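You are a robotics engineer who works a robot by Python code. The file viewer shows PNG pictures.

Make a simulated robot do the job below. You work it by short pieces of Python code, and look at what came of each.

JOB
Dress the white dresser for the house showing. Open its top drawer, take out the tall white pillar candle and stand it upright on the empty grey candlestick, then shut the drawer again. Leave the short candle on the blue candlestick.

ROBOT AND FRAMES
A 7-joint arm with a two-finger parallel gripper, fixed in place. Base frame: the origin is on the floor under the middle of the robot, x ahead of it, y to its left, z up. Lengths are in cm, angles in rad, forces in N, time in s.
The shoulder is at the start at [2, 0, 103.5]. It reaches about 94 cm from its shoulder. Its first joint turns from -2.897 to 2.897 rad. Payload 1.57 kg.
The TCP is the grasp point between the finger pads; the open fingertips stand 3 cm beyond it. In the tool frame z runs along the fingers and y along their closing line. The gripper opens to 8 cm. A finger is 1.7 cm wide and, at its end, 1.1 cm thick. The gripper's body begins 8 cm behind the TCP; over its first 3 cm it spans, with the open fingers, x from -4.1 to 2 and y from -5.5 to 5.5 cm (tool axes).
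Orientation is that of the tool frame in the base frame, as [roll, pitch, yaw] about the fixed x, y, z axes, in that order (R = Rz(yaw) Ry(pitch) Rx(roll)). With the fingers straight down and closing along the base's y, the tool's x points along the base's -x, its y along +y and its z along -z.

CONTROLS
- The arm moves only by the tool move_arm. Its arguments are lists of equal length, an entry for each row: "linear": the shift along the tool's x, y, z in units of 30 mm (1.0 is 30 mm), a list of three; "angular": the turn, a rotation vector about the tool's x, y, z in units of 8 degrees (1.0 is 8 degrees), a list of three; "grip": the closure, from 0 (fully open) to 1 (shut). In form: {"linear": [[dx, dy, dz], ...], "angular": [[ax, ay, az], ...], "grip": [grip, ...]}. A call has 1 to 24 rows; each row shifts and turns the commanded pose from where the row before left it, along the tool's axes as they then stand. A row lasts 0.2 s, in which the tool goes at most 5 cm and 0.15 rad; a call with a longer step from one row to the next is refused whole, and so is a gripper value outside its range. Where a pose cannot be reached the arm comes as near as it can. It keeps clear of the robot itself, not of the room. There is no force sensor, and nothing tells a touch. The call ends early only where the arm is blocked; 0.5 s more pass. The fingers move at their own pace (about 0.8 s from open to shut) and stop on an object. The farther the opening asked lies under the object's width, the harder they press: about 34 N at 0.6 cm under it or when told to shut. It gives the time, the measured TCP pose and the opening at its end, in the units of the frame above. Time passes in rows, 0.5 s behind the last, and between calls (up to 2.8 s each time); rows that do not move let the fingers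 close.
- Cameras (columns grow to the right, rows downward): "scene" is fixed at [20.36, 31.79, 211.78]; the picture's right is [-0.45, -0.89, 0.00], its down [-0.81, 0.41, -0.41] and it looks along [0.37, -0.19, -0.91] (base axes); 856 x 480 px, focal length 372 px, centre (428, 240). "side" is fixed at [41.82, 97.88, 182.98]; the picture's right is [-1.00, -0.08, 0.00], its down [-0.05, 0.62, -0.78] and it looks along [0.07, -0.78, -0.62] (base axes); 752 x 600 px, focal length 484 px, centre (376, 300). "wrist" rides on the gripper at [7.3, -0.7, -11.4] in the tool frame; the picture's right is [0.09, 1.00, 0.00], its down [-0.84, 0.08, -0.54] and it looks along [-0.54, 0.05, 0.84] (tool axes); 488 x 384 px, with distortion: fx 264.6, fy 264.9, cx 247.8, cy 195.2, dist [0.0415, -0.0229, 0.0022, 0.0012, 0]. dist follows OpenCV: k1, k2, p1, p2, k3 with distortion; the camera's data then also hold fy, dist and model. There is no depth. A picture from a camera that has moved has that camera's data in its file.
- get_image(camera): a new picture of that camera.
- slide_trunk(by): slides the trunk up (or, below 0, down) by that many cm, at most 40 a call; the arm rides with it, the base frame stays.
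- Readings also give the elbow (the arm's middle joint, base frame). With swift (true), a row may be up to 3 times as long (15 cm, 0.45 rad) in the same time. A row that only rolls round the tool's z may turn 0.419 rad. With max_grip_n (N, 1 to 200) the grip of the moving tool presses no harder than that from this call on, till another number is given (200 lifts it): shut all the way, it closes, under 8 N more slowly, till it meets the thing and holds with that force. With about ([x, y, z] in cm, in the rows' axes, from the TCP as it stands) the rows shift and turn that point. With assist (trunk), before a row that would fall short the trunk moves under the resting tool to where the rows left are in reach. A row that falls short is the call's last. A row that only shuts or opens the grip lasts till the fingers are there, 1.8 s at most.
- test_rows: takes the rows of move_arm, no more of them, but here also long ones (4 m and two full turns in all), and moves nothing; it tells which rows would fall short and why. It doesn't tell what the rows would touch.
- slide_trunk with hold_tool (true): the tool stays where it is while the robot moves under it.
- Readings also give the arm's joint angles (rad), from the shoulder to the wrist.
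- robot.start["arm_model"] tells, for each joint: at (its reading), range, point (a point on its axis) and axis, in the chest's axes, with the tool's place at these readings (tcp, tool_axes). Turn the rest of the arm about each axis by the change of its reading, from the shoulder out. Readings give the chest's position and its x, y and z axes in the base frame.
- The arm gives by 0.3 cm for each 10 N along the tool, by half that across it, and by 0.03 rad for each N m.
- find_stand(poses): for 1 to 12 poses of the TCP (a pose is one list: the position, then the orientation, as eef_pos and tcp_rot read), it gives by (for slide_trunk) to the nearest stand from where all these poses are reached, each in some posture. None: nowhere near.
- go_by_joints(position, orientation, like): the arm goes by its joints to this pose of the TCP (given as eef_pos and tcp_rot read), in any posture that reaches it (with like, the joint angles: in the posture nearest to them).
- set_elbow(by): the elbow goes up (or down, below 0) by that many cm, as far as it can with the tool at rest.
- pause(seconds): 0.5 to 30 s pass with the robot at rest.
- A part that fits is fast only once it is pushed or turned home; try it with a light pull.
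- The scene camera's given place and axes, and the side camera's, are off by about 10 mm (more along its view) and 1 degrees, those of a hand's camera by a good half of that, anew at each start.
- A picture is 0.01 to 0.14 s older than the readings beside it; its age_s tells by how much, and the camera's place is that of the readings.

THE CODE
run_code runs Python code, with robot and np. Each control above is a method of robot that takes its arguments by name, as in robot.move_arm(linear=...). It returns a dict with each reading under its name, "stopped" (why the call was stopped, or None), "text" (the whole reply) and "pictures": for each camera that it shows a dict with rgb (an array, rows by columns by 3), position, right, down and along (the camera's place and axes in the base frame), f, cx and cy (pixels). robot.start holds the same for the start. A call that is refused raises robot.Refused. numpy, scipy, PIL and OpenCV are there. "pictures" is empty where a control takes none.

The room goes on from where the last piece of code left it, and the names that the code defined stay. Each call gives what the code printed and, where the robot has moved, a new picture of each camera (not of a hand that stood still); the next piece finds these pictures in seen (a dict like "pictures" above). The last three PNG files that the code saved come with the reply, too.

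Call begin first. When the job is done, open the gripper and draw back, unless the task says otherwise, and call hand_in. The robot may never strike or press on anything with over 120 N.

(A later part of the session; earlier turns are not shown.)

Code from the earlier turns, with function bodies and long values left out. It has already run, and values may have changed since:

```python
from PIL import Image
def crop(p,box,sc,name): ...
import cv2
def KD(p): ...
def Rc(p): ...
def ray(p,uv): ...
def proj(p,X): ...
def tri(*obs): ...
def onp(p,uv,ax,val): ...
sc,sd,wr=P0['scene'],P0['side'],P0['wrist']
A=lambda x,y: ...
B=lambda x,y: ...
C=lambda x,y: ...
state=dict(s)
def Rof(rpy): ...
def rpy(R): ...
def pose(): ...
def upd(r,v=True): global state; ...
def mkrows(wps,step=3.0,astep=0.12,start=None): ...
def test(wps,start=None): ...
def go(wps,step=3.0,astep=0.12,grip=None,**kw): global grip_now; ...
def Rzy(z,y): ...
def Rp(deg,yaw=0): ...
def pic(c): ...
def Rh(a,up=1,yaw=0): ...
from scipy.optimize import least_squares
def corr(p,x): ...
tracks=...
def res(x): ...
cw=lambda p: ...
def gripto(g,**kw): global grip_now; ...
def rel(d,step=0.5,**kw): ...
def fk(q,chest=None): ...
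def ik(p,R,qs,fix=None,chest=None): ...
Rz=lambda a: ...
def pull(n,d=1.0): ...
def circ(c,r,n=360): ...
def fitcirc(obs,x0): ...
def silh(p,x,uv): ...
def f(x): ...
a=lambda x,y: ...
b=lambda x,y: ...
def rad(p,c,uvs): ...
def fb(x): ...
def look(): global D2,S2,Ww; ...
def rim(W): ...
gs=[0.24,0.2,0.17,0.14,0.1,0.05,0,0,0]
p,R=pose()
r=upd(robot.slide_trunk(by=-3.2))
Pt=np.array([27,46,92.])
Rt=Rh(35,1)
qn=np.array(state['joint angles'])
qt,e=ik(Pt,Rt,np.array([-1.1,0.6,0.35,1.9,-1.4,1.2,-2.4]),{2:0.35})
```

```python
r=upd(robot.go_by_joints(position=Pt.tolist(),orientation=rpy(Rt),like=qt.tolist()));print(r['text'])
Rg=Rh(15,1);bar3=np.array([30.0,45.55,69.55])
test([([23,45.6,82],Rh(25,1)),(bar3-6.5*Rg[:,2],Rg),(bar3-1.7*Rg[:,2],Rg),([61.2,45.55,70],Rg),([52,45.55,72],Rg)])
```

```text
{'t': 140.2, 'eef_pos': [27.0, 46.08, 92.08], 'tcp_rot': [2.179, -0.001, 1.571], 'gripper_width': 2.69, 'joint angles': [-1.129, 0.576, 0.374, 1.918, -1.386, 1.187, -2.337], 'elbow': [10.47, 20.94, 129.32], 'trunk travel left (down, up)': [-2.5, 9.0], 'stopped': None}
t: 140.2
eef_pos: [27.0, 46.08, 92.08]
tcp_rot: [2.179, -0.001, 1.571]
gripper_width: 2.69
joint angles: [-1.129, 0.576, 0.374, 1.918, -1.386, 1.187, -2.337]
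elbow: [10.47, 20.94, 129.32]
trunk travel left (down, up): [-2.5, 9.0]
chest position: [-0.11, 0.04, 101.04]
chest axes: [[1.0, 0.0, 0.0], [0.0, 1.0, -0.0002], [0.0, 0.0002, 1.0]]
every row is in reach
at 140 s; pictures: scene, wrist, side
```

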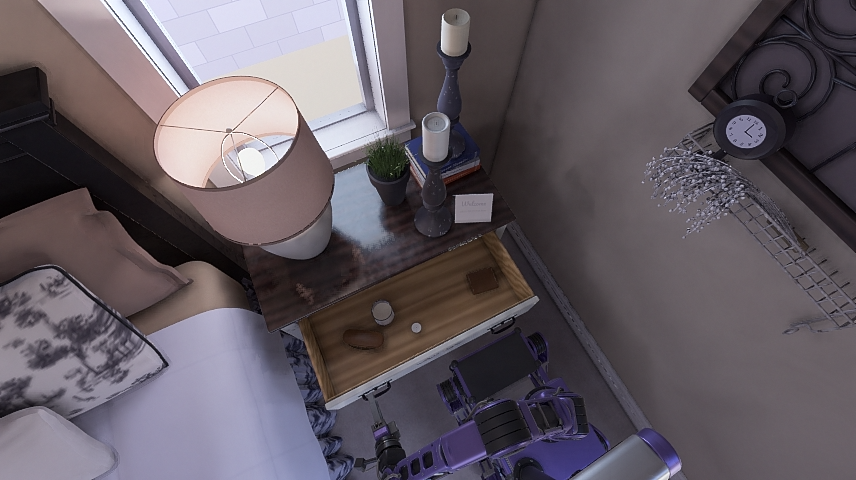

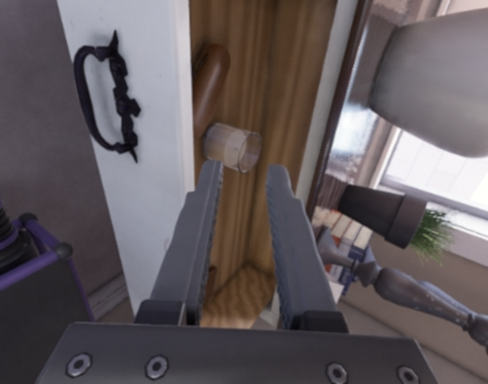

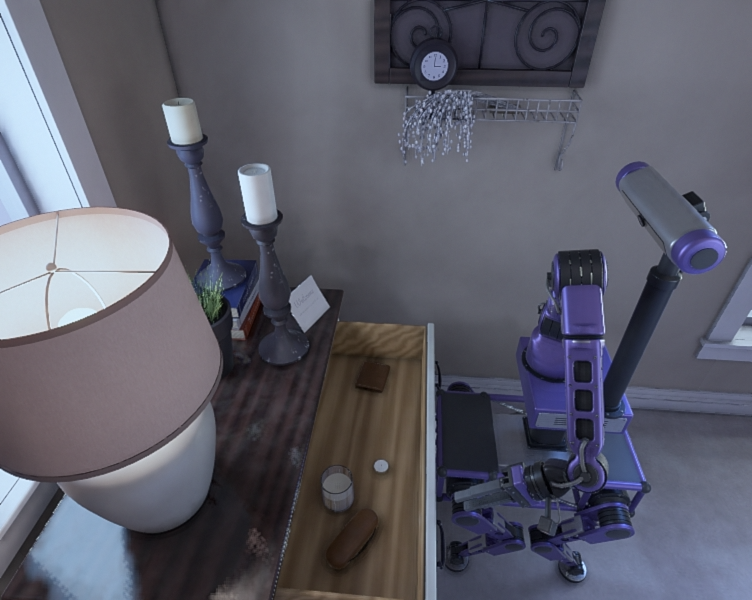

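```python
go([([23,45.6,82],Rh(25,1)),(bar3-6.5*Rg[:,2],Rg)],step=1.5)
W30=pic('wrist');crop(W30,(0,0,488,384),2.4,'a.png')
print(proj(cw(W30),bar3)*2.4, proj(cw(W30),np.array([64.91-32.7,45.72,75.18]))*2.4,proj(cw(W30),np.array([64.91-32.7,52.22,73.05]))*2.4)
```

```text
{'t': 143.8, 'eef_pos': [23.58, 45.28, 71.09], 'tcp_rot': [1.834, -0.001, 1.568], 'gripper_width': 2.69, 'joint angles': [-1.422, 1.216, 0.176, 1.738, -1.632, 1.457, -1.775], 'elbow': [6.39, 34.62, 110.19], 'trunk travel left (down, up)': [-2.5, 9.0], 'stopped': None}
[598.22 353.15] [782.18 356.07] [765.3  120.83]
at 144 s; pictures: scene, wrist, side, a.png
```

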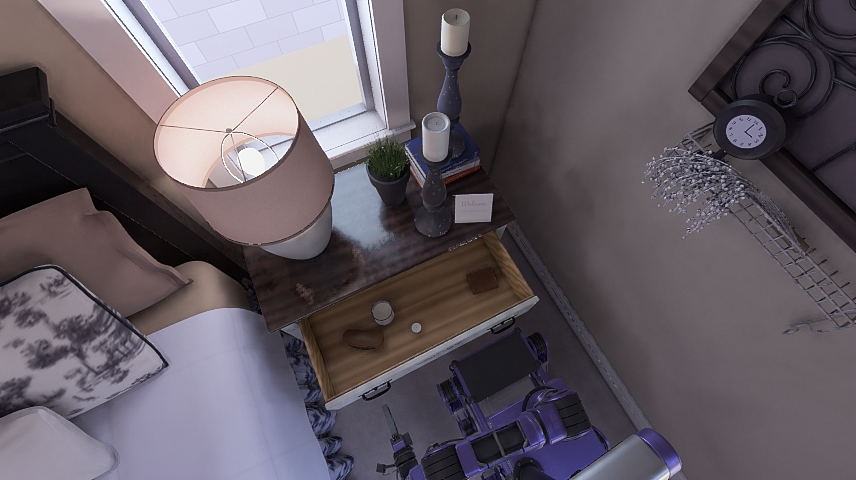

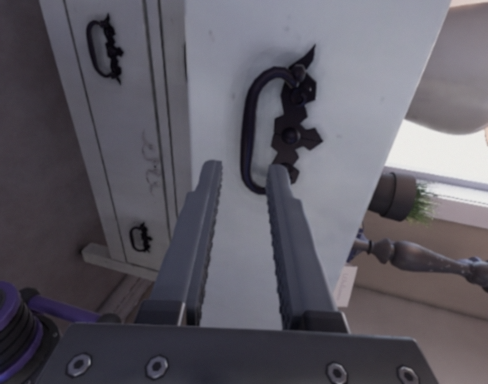

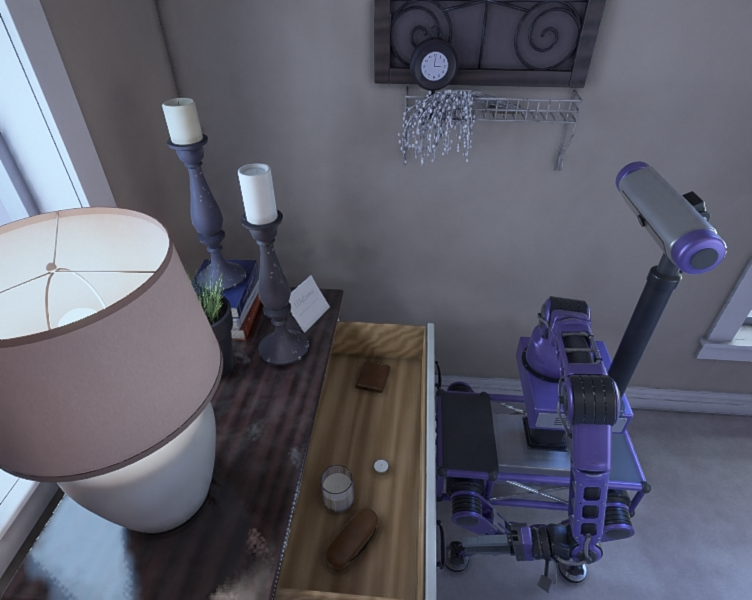

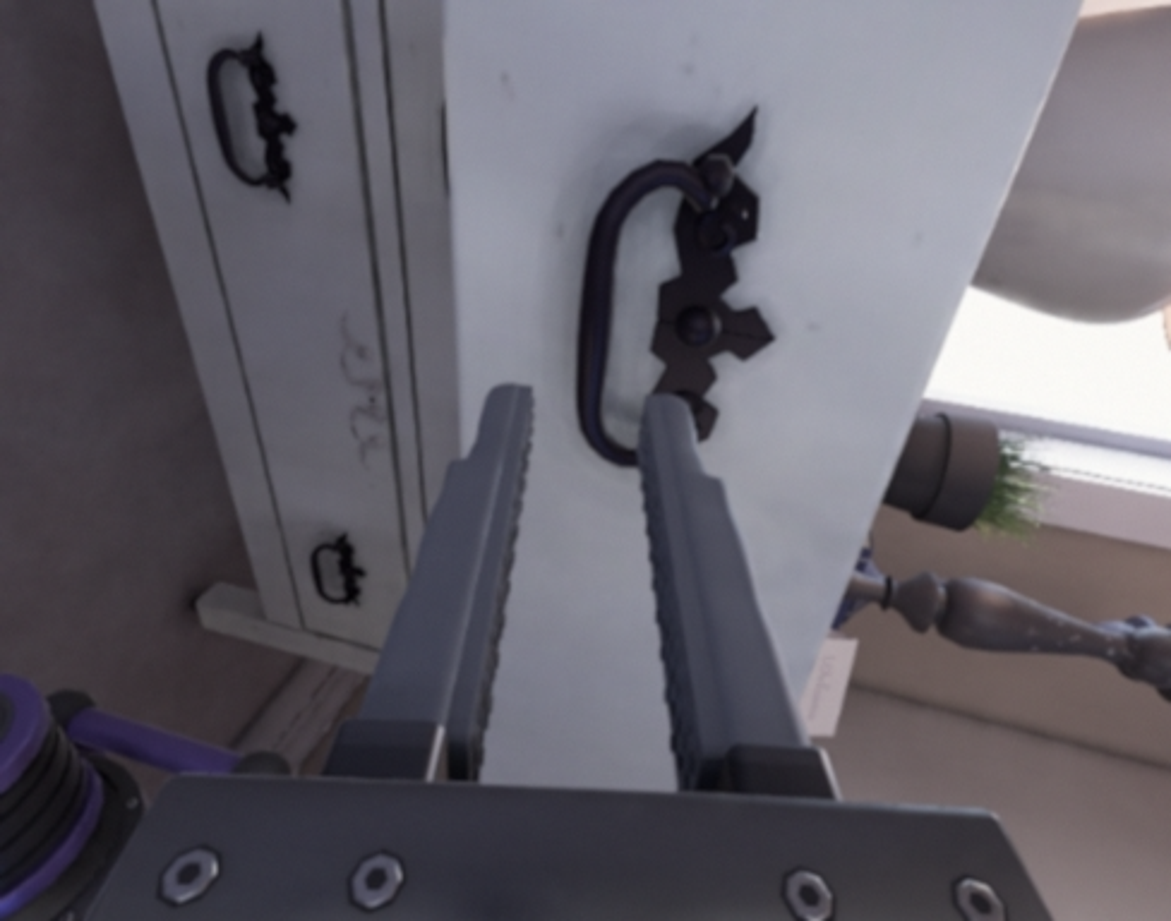

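```python
bar3=np.array([29.9,45.55,69.55])
go([(bar3-1.75*Rg[:,2],Rg)],step=0.7)
W=pic('wrist');crop(W,(120,60,380,330),4,'a.png')
gripto(1.0,max_grip_n=200)
W31=pic('wrist');crop(W31,(120,60,380,330),4,'b.png')
```

```text
{'t': 145.7, 'eef_pos': [28.41, 45.64, 69.8], 'tcp_rot': [1.836, -0.001, 1.573], 'gripper_width': 2.69, 'joint angles': [-1.367, 1.243, 0.122, 1.702, -1.702, 1.389, -1.787], 'elbow': [8.8, 34.71, 109.27], 'trunk travel left (down, up)': [-2.5, 9.0], 'stopped': None}
{'t': 146.4, 'eef_pos': [28.43, 45.59, 70.14], 'tcp_rot': [1.831, -0.004, 1.574], 'gripper_width': 1.08, 'joint angles': [-1.367, 1.243, 0.12, 1.702, -1.702, 1.391, -1.787], 'elbow': [8.8, 34.71, 109.27], 'trunk travel left (down, up)': [-2.5, 9.0], 'stopped': None}
at 146 s; pictures: scene, wrist, side, a.png, b.png
```

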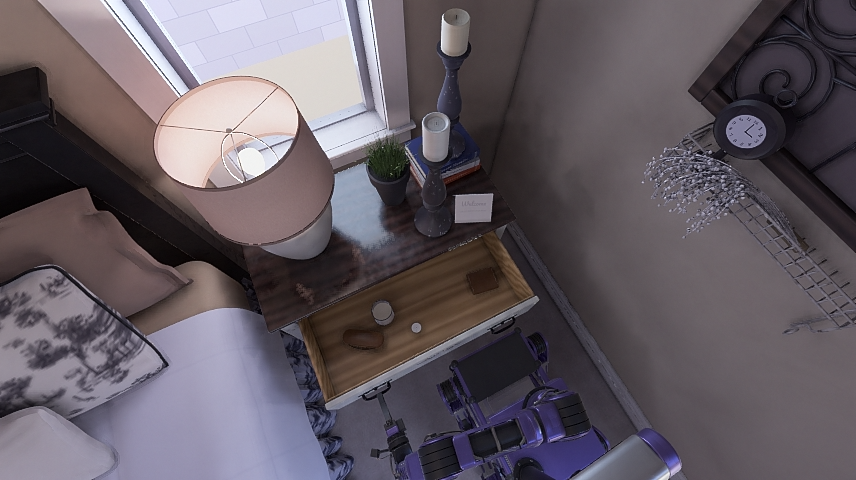

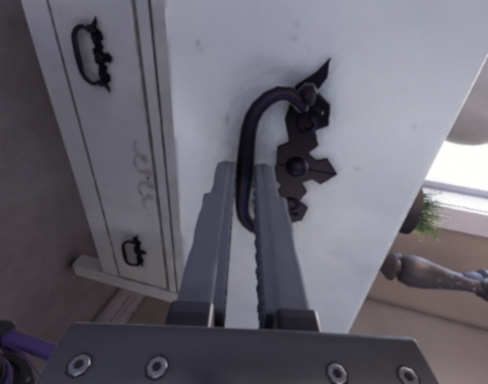

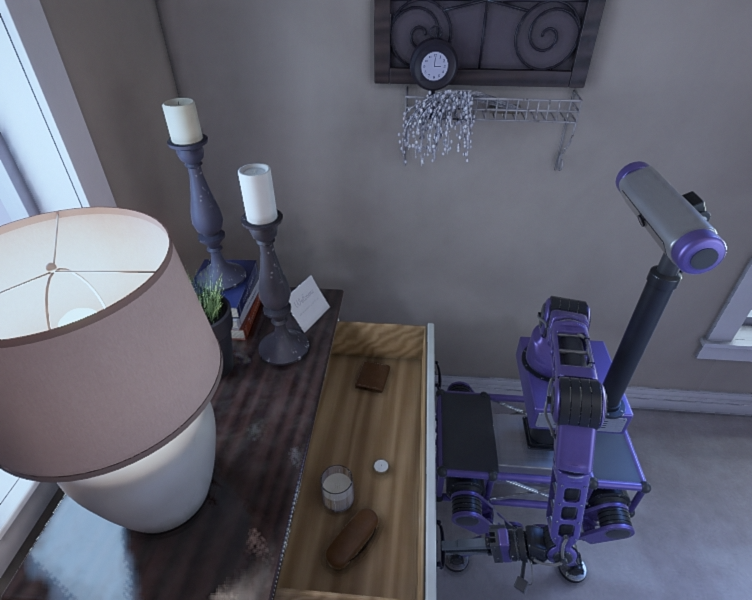

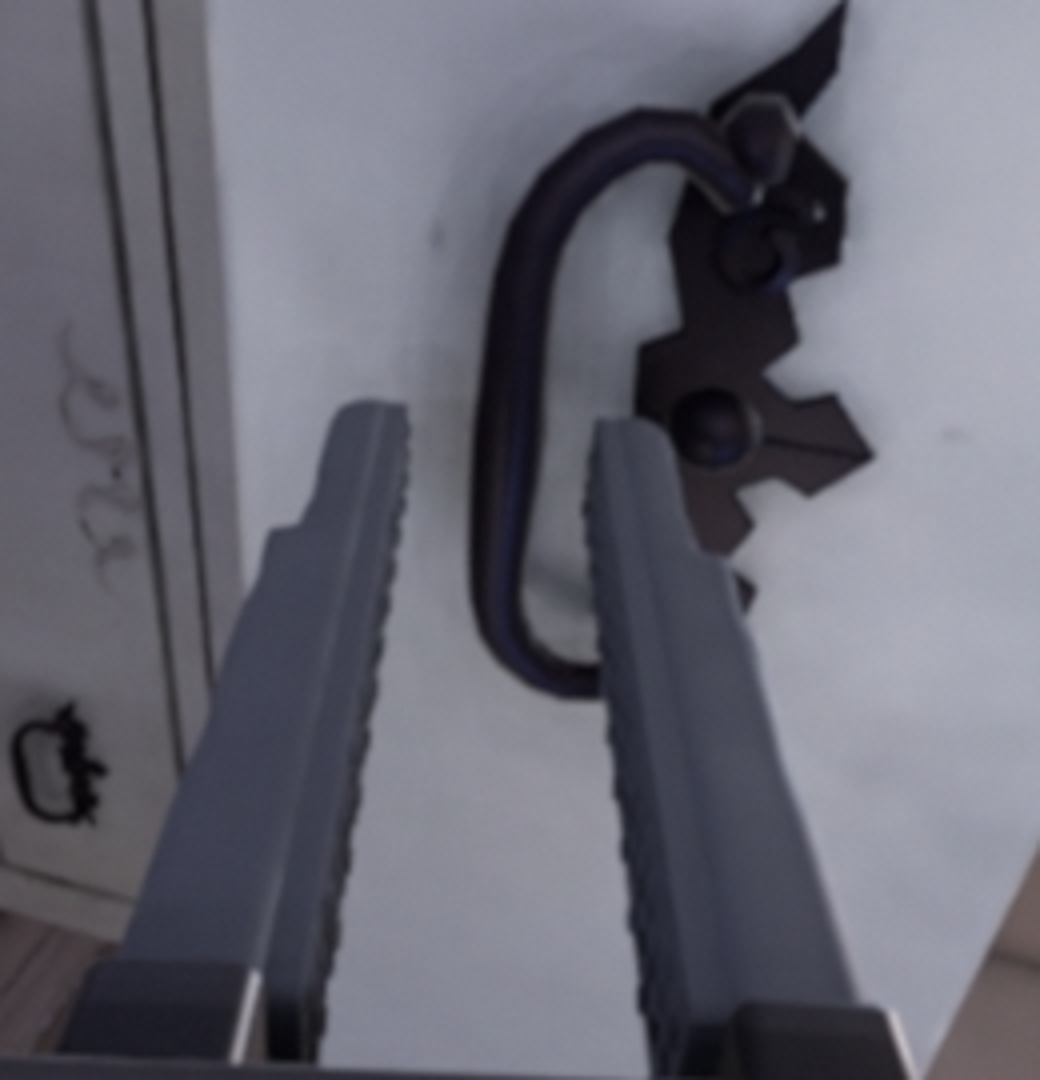

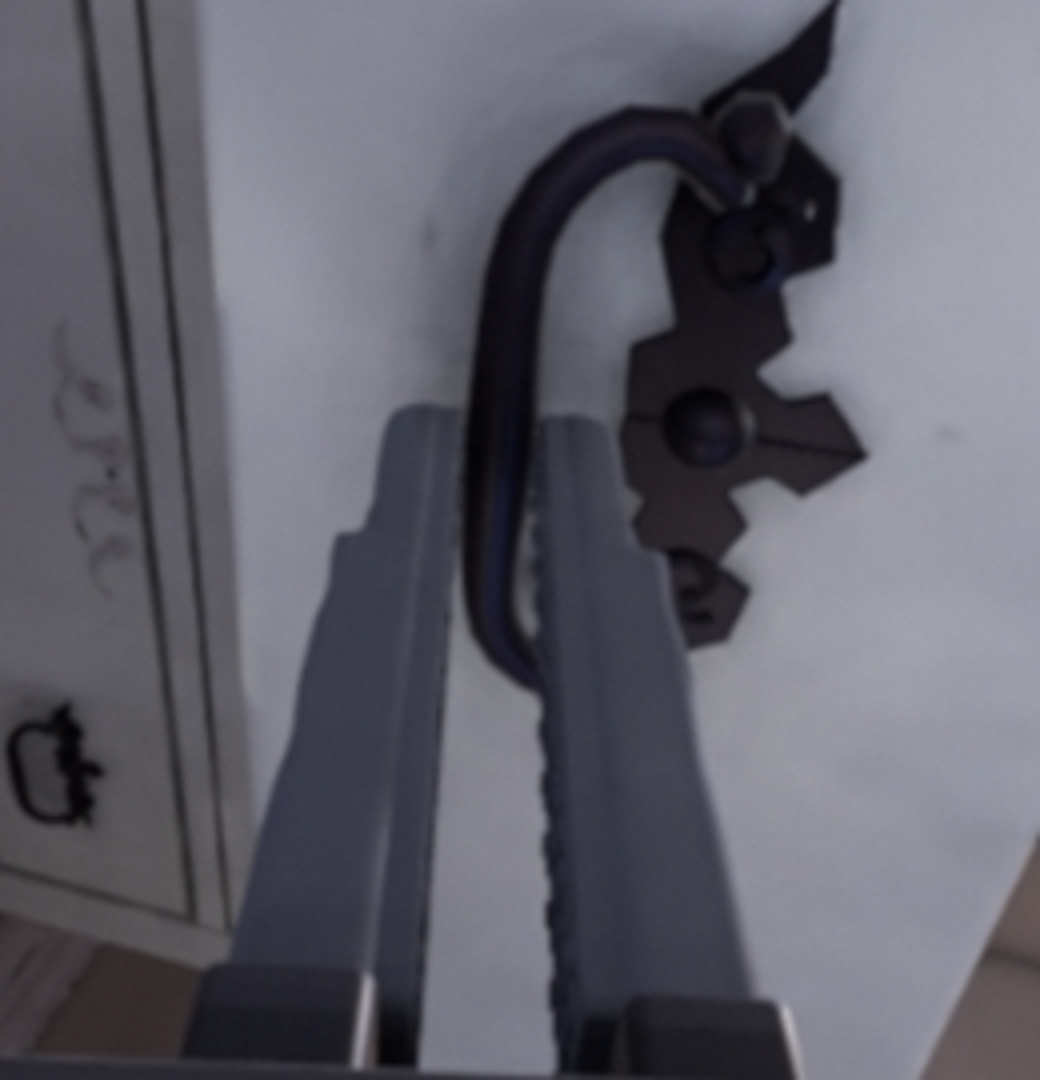

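```python
rel([1,0,0.05],step=0.34)
r=rel([15,0,0],step=0.7)
if not r['stopped']: r=rel([58-pose()[0][0],0,0],step=0.7)
print(r['text'])
```

```text
{'t': 147.4, 'eef_pos': [29.3, 45.56, 70.09], 'tcp_rot': [1.833, -0.002, 1.574], 'gripper_width': 1.08, 'joint angles': [-1.358, 1.241, 0.112, 1.7, -1.712, 1.377, -1.792], 'elbow': [9.03, 34.33, 109.11], 'trunk travel left (down, up)': [-2.5, 9.0], 'stopped': None}
{'t': 152.1, 'eef_pos': [44.2, 45.57, 70.02], 'tcp_rot': [1.84, -0.001, 1.572], 'gripper_width': 1.08, 'joint angles': [-1.164, 1.271, -0.019, 1.548, -1.88, 1.171, -1.883], 'elbow': [16.11, 32.34, 107.98], 'trunk travel left (down, up)': [-2.5, 9.0], 'stopped': None}
{'t': 156.6, 'eef_pos': [58.04, 45.63, 70.08], 'tcp_rot': [1.84, 0.003, 1.569], 'gripper_width': 1.08, 'joint angles': [-0.984, 1.396, -0.094, 1.208, -1.936, 0.965, -2.051], 'elbow': [22.24, 29.85, 104.26], 'trunk travel left (down, up)': [-2.5, 9.0], 'stopped': None}
t: 156.6
eef_pos: [58.04, 45.63, 70.08]
tcp_rot: [1.84, 0.003, 1.569]
gripper_width: 1.08
joint angles: [-0.984, 1.396, -0.094, 1.208, -1.936, 0.965, -2.051]
elbow: [22.24, 29.85, 104.26]
joints allow a turn about the tool's z of: [5.585, -0.873]
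trunk travel left (down, up): [-2.5, 9.0]
chest position: [0.0, -0.05, 101.42]
chest axes: [[1.0, 0.0, 0.0001], [0.0, 1.0, 0.0001], [-0.0001, -0.0001, 1.0]]
at 157 s; pictures: scene, wrist, side
```

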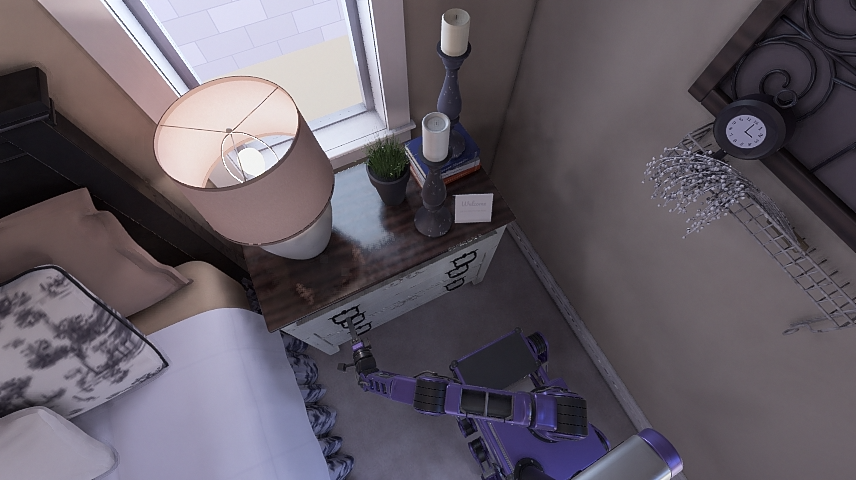

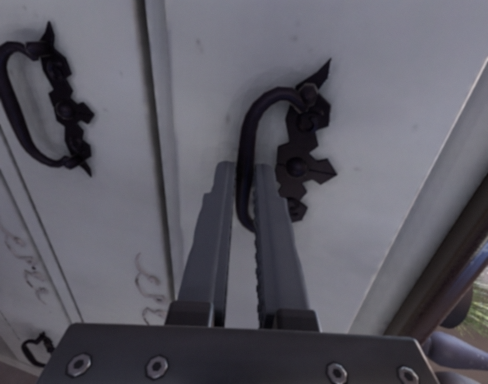

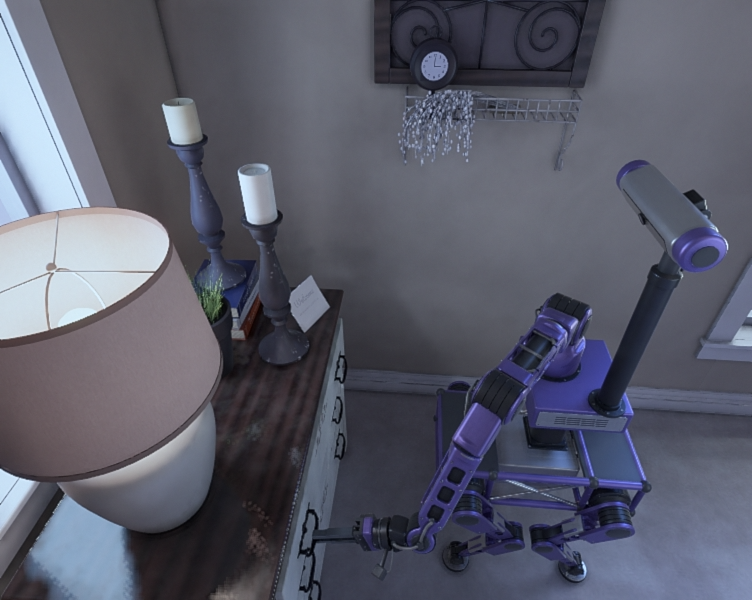

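```python
def shift(Wa,Wb,box=(5,15,110,185)):
    ga=cv2.cvtColor(Wa['rgb'],cv2.COLOR_RGB2GRAY).astype(np.float32);gb=cv2.cvtColor(Wb['rgb'],cv2.COLOR_RGB2GRAY).astype(np.float32)
    x0,y0,x1,y1=box
    return np.array(cv2.phaseCorrelate(ga[y0:y1,x0:x1],gb[y0:y1,x0:x1],cv2.createHanningWindow((x1-x0,y1-y0),cv2.CV_32F))[0])
rel([2.2,0,0],step=0.4);Wp=pic('wrist')
for i in range(5):
    r=rel([0.35,0,0],step=0.2);W=pic('wrist');sh=shift(Wp,W);print('shift',sh);Wp=W
    if r['stopped'] or np.linalg.norm(sh)<1.0 or pose()[0][0]>61.5: break
crop(W,(0,0,488,384),2.4,'a.png')
```

```text
{'t': 158.0, 'eef_pos': [60.18, 45.71, 69.98], 'tcp_rot': [1.84, 0.001, 1.569], 'gripper_width': 1.08, 'joint angles': [-0.956, 1.424, -0.105, 1.134, -1.93, 0.929, -2.089], 'elbow': [23.15, 29.47, 102.85], 'trunk travel left (down, up)': [-2.5, 9.0], 'stopped': None}
{'t': 158.6, 'eef_pos': [60.38, 45.71, 69.98], 'tcp_rot': [1.84, 0.001, 1.569], 'gripper_width': 1.08, 'joint angles': [-0.955, 1.428, -0.105, 1.126, -1.929, 0.925, -2.094], 'elbow': [23.33, 29.25, 102.75], 'trunk travel left (down, up)': [-2.5, 9.0], 'stopped': None}
shift [-2.48  0.78]
{'t': 159.2, 'eef_pos': [60.38, 45.71, 69.98], 'tcp_rot': [1.84, 0.001, 1.571], 'gripper_width': 1.08, 'joint angles': [-0.955, 1.428, -0.106, 1.126, -1.929, 0.923, -2.094], 'elbow': [23.33, 29.25, 102.75], 'trunk travel left (down, up)': [-2.5, 9.0], 'stopped': None}
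shift [0.13 0.01]
at 159 s; pictures: scene, wrist, side, a.png
```

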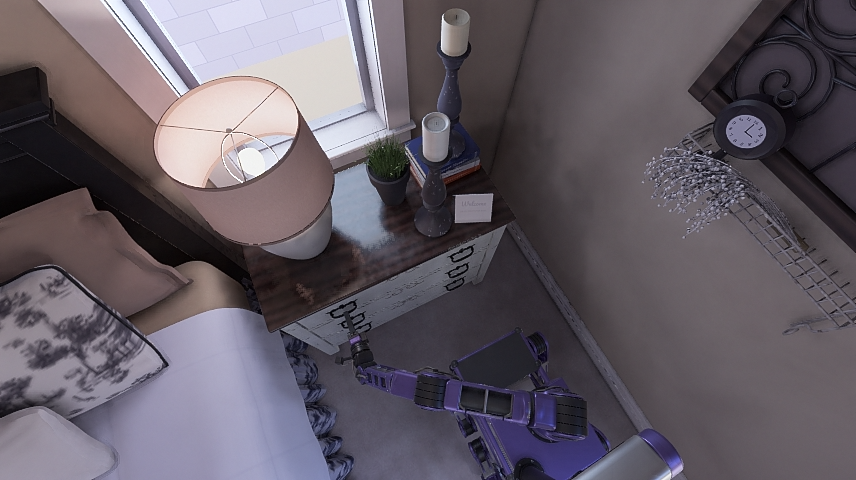

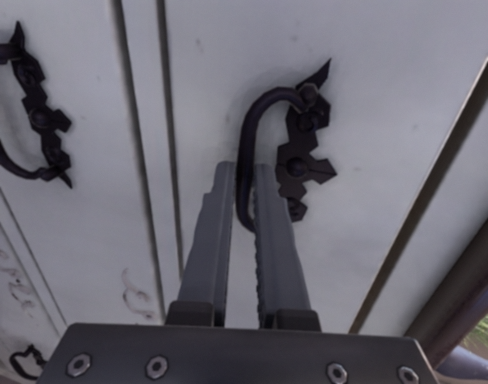

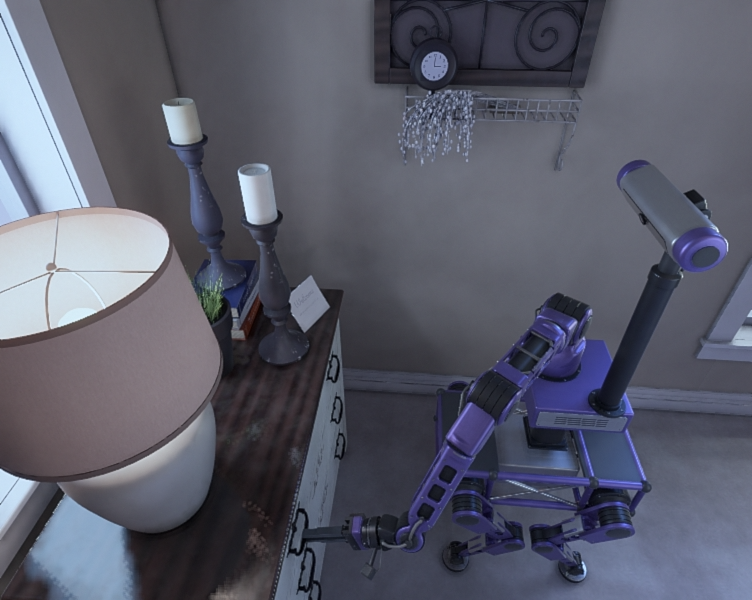

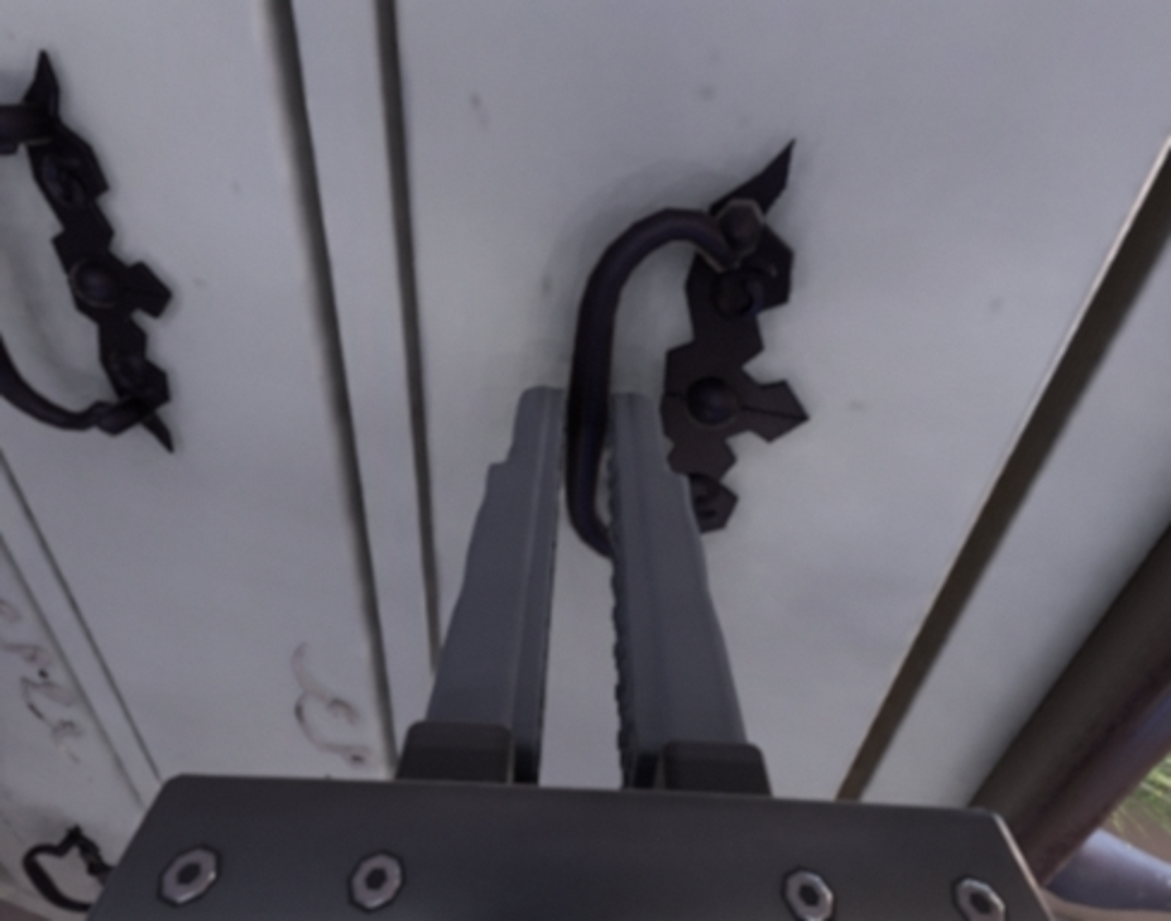

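```python
known={k:tri(*[(cw(p),uv) for p,uv in t])[0] for k,t in tracks.items()}
def meas(W,pts):
    K,D=KD(W)
    def f(x):
        q=corr(cw(W),np.r_[x[:3],x[3:6]]);o=[]
        for k,uv in pts.items():
            X=known[k]+([x[6],0,0] if not k.endswith('2') or k=='spot2' else 0)
            o+=list(proj(q,X)-np.array(C(*uv)))
        return np.r_[o,x[:3]/0.3*0.5,x[3:6]/0.006*0.5]
    r=least_squares(f,np.zeros(7),x_scale=[1,1,1,.02,.02,.02,1]);return r.x,r.fun
print(meas(W,{'tipR':(795,139),'top':(809,418),'spot2':(857,406),'tipR2':(44,50),'top2':(173,294),'tipL2':(173,452)}))
def sbs(a,b,box,sc,name):
    A_=np.array(Image.fromarray(a['rgb']).crop(box));B_=np.array(Image.fromarray(b['rgb']).crop(box))
    im=Image.fromarray(np.hstack([A_,B_]));im.resize((im.width*sc,im.height*sc),Image.BICUBIC).save(name)
sbs(sd,seen['side'],(310,310,360,420),10,'a.png');sbs(sc,seen['scene'],(440,220,510,295),9,'b.png')
```

```text
(array([ 0.26,  0.31,  0.18, -0.01, -0.  , -0.  ,  0.18]), array([-0.46,  0.38, -0.27, -0.42,  0.33,  0.27, -0.08, -1.25, -0.18,  0.53,  1.05,  0.71,  0.43,  0.51,  0.29, -0.42, -0.27, -0.17]))
at 159 s; pictures: a.png, b.png
```

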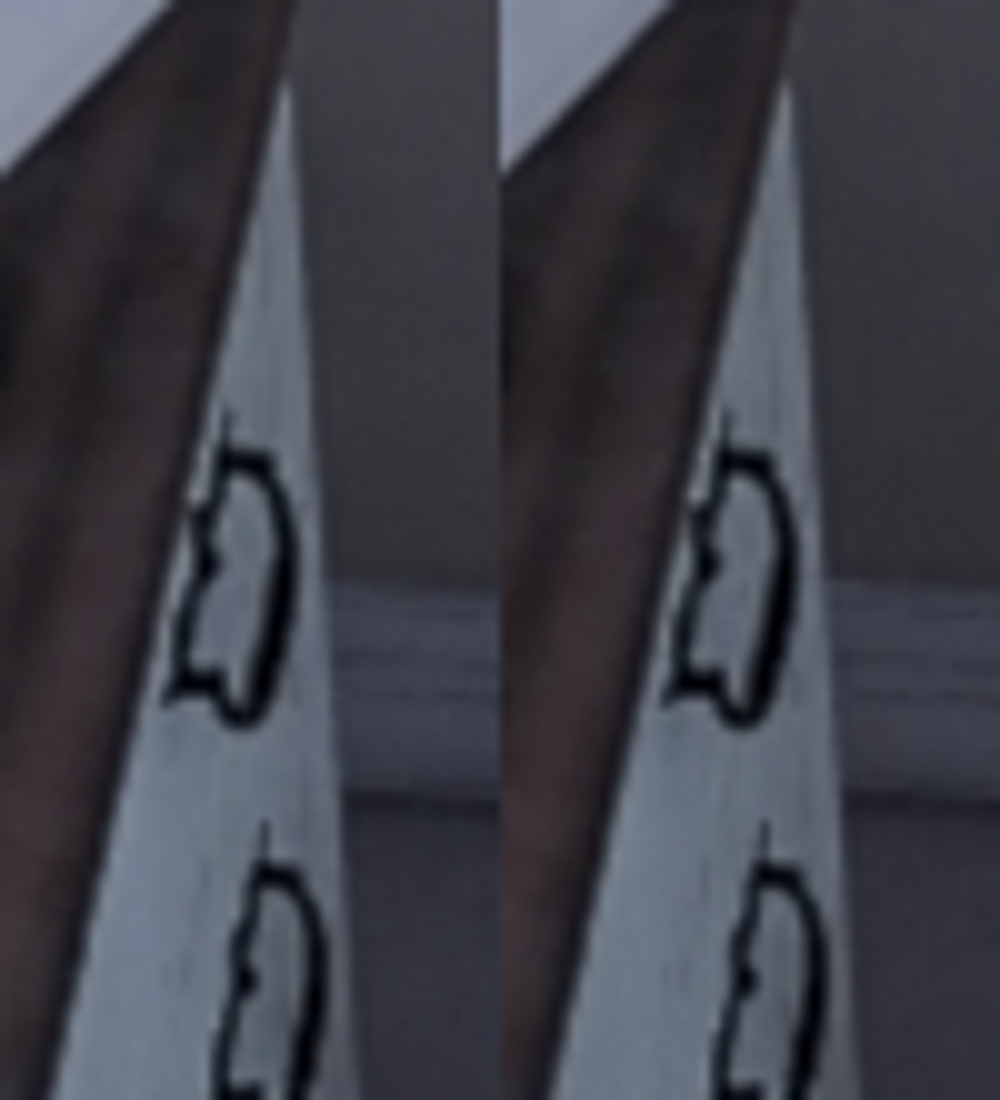

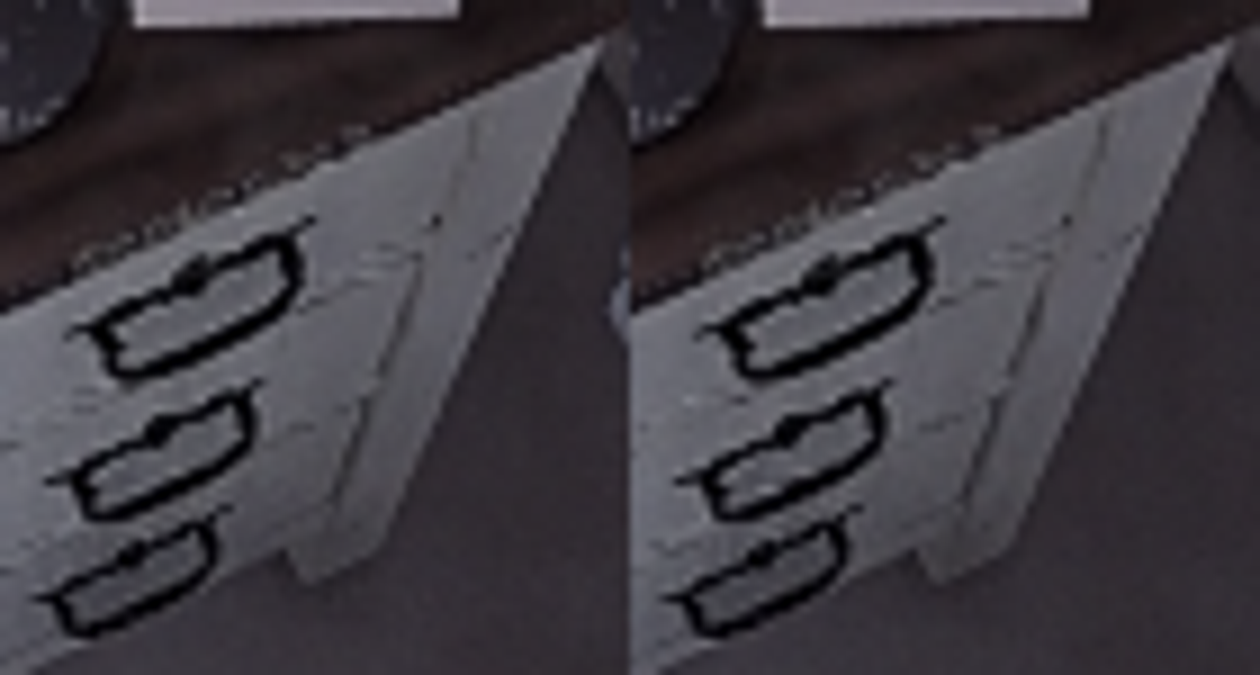

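```python
rel([-0.3,0,0],step=0.3)
gripto(0.66)
p,R=pose()
go([(p-6*R[:,2],None)],step=0.8)
go([([46,43,78],Rh(25,1)),([42,40,95],Rh(35,1))],step=2.0,grip=0.0)
upd(robot.pause(seconds=2))
S9,D9=pic('scene'),pic('side')
sbs(sd,D9,(150,85,360,470),3,'a.png');sbs(sc,S9,(320,0,520,350),3,'b.png')
def sh2(a,b,box): return shift(a,b,box)
for n,box in {'top handle R':(446,240,480,266),'top handle L':(326,298,362,320),'card':(450,188,498,228),'stick foot':(410,195,455,240),'blue candle':(432,4,478,70),'plant':(362,135,412,210),'lamp':(150,70,340,262)}.items(): print(n,sh2(sc,S9,box))
```

```text
{'t': 159.6, 'eef_pos': [60.38, 45.71, 69.98], 'tcp_rot': [1.84, 0.001, 1.571], 'gripper_width': 1.08, 'joint angles': [-0.955, 1.426, -0.106, 1.127, -1.929, 0.923, -2.093], 'elbow': [23.19, 29.5, 103.2], 'trunk travel left (down, up)': [-2.5, 9.0], 'stopped': None}
{'t': 160.4, 'eef_pos': [60.92, 45.7, 70.18], 'tcp_rot': [1.83, 0.004, 1.57], 'gripper_width': 2.7, 'joint angles': [-0.951, 1.435, -0.11, 1.11, -1.93, 0.922, -2.101], 'elbow': [23.29, 29.23, 102.9], 'trunk travel left (down, up)': [-2.5, 9.0], 'stopped': None}
{'t': 162.3, 'eef_pos': [55.0, 45.82, 71.83], 'tcp_rot': [1.83, 0.004, 1.572], 'gripper_width': 2.7, 'joint angles': [-1.025, 1.319, -0.08, 1.333, -1.939, 1.014, -2.012], 'elbow': [20.66, 30.72, 106.6], 'trunk travel left (down, up)': [-2.5, 9.0], 'stopped': None}
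{'t': 165.8, 'eef_pos': [42.06, 39.9, 94.95], 'tcp_rot': [2.185, -0.002, 1.571], 'gripper_width': 8.02, 'joint angles': [-1.002, 0.471, 0.084, 1.948, -1.475, 0.838, -2.499], 'elbow': [12.52, 16.65, 131.64], 'trunk travel left (down, up)': [-2.5, 9.0], 'stopped': None}
{'t': 167.8, 'eef_pos': [42.03, 39.93, 94.97], 'tcp_rot': [2.185, -0.002, 1.571], 'gripper_width': 8.02, 'joint angles': [-1.004, 0.471, 0.084, 1.948, -1.473, 0.84, -2.499], 'elbow': [12.52, 16.65, 131.64], 'trunk travel left (down, up)': [-2.5, 9.0], 'stopped': None}
top handle R [-0.02  0.58]
top handle L [-0.06 -0.02]
card [-0.11  0.01]
stick foot [0.73 0.51]
blue candle [-0.01 -0.05]
plant [-0.03  0.7 ]
lamp [-0.01  0.  ]
at 168 s; pictures: scene, wrist, side, a.png, b.png
```

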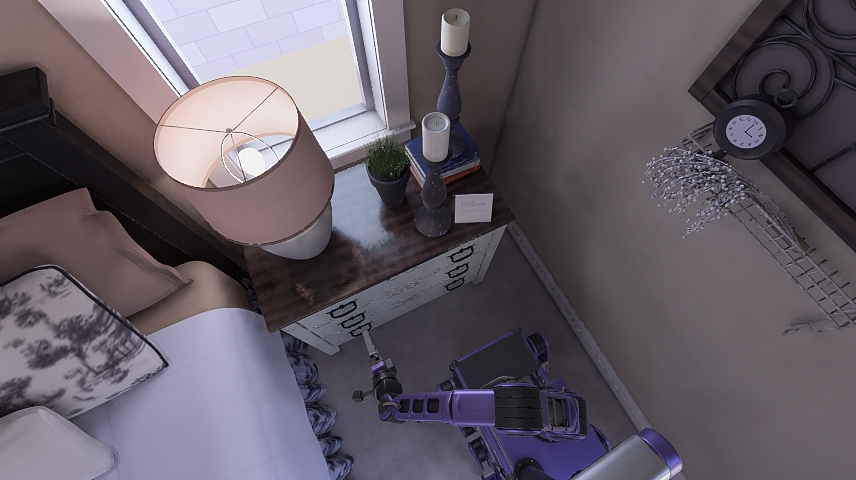

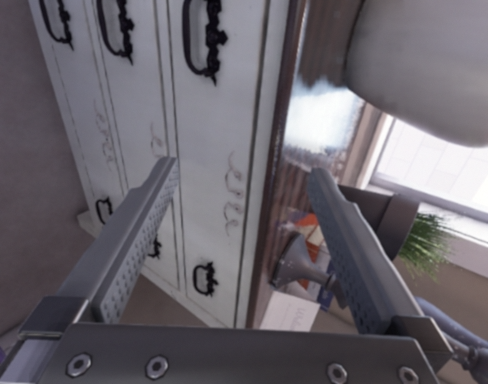

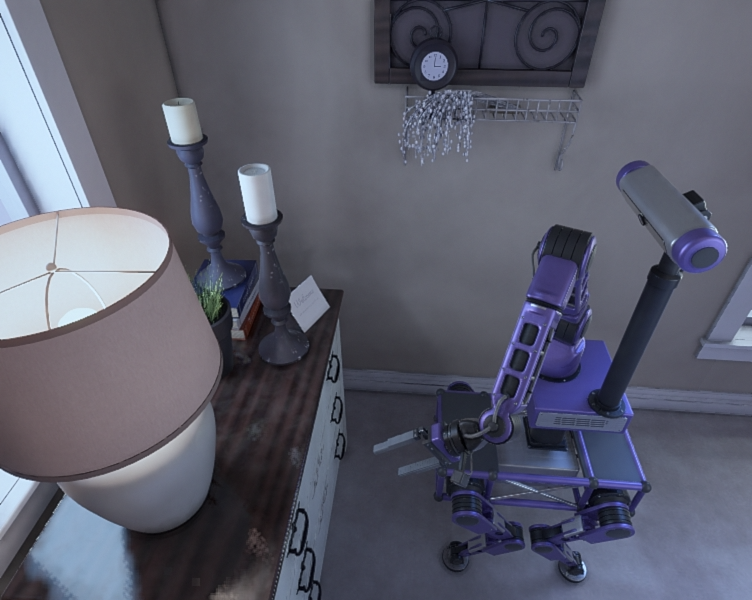

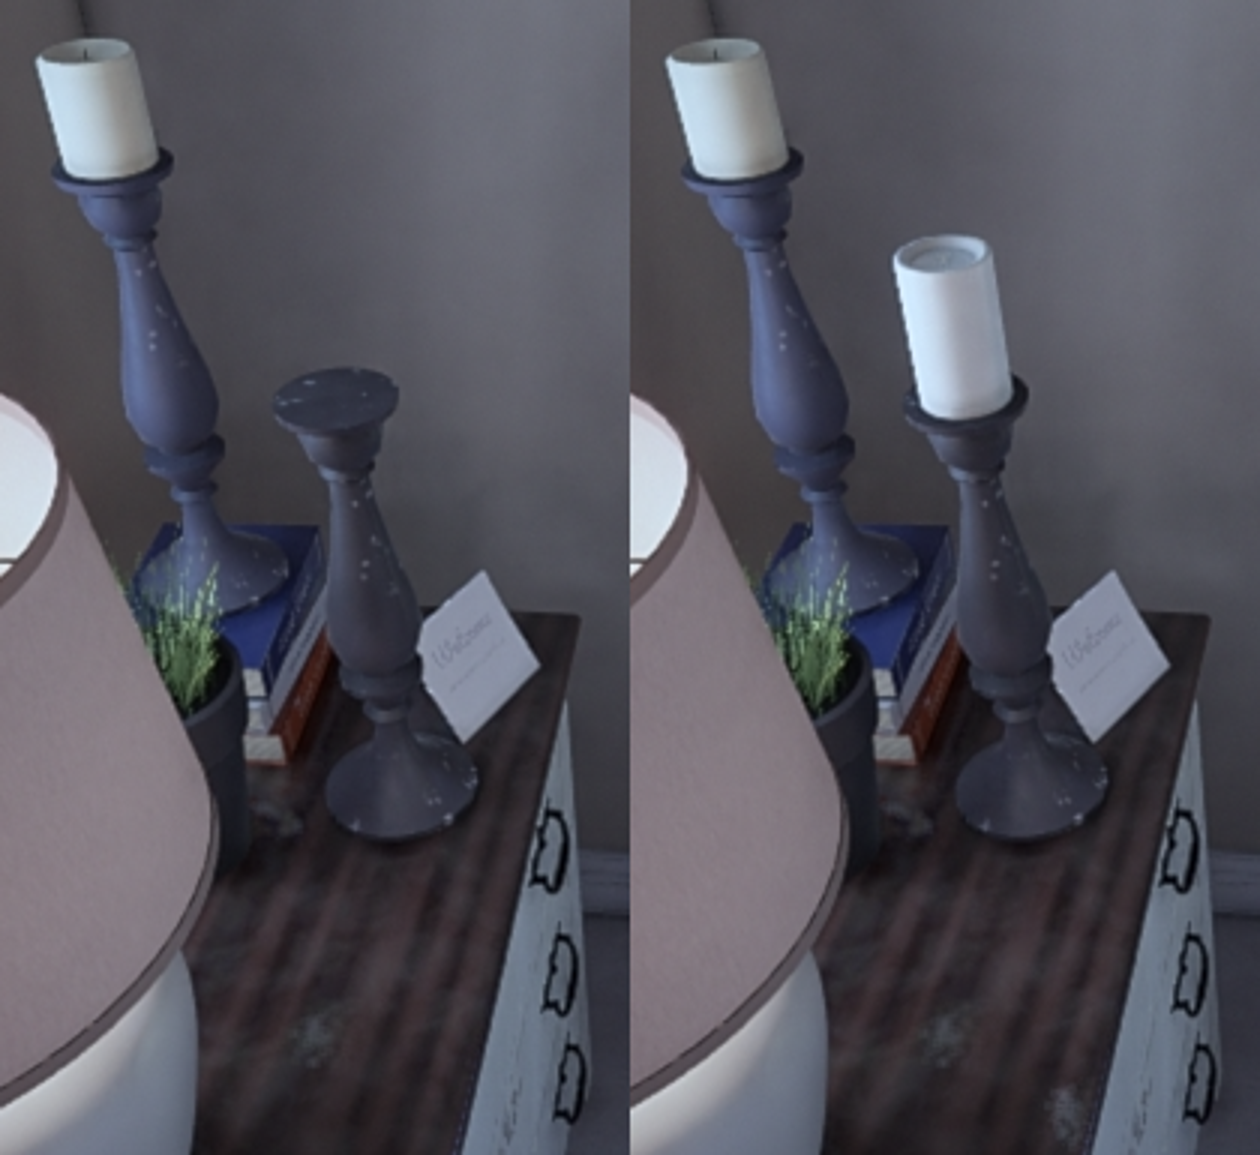

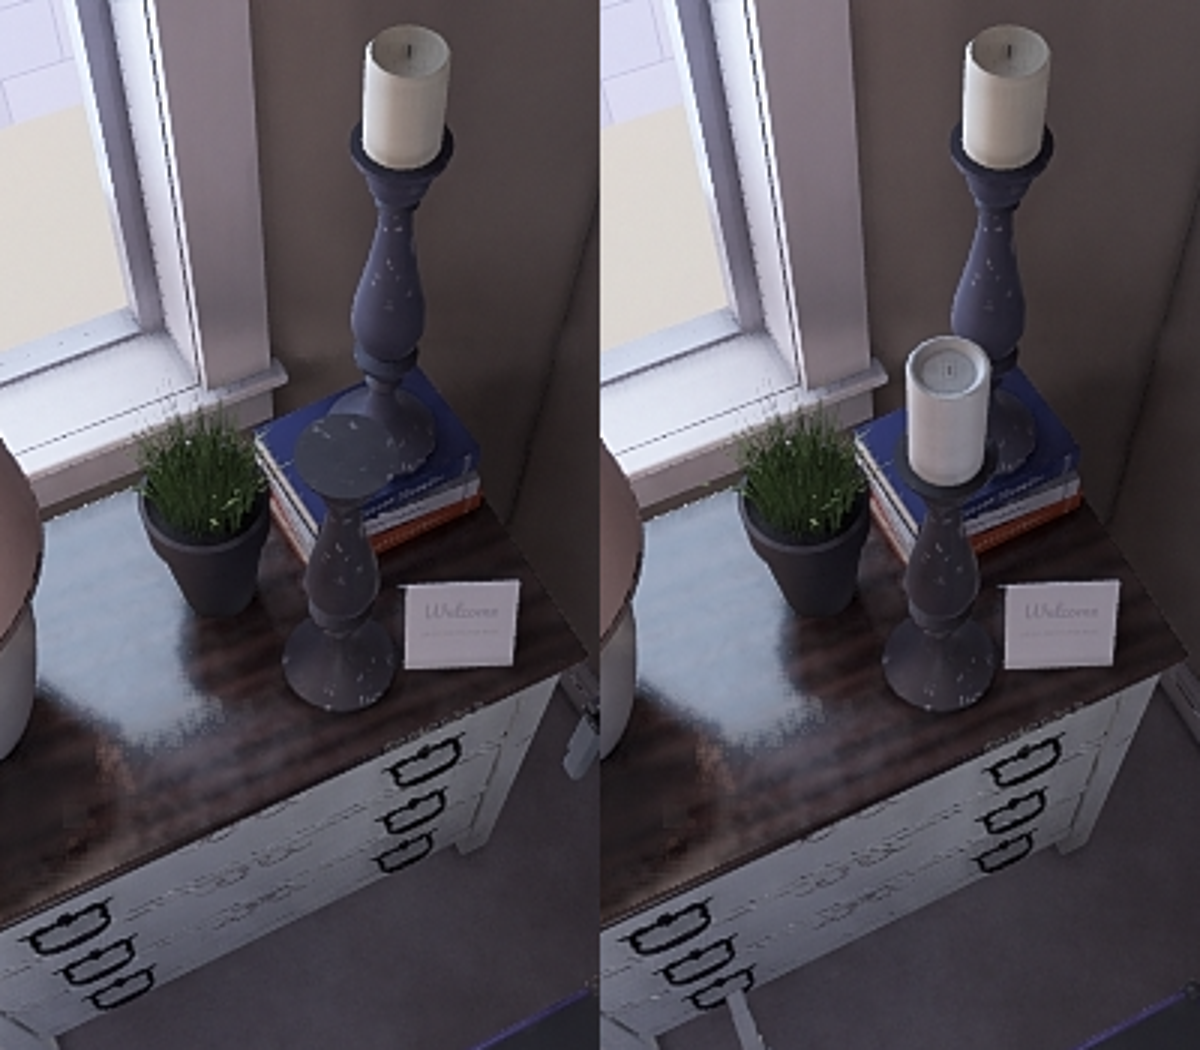

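Request:
hand_in()

```text
Handed in.
```

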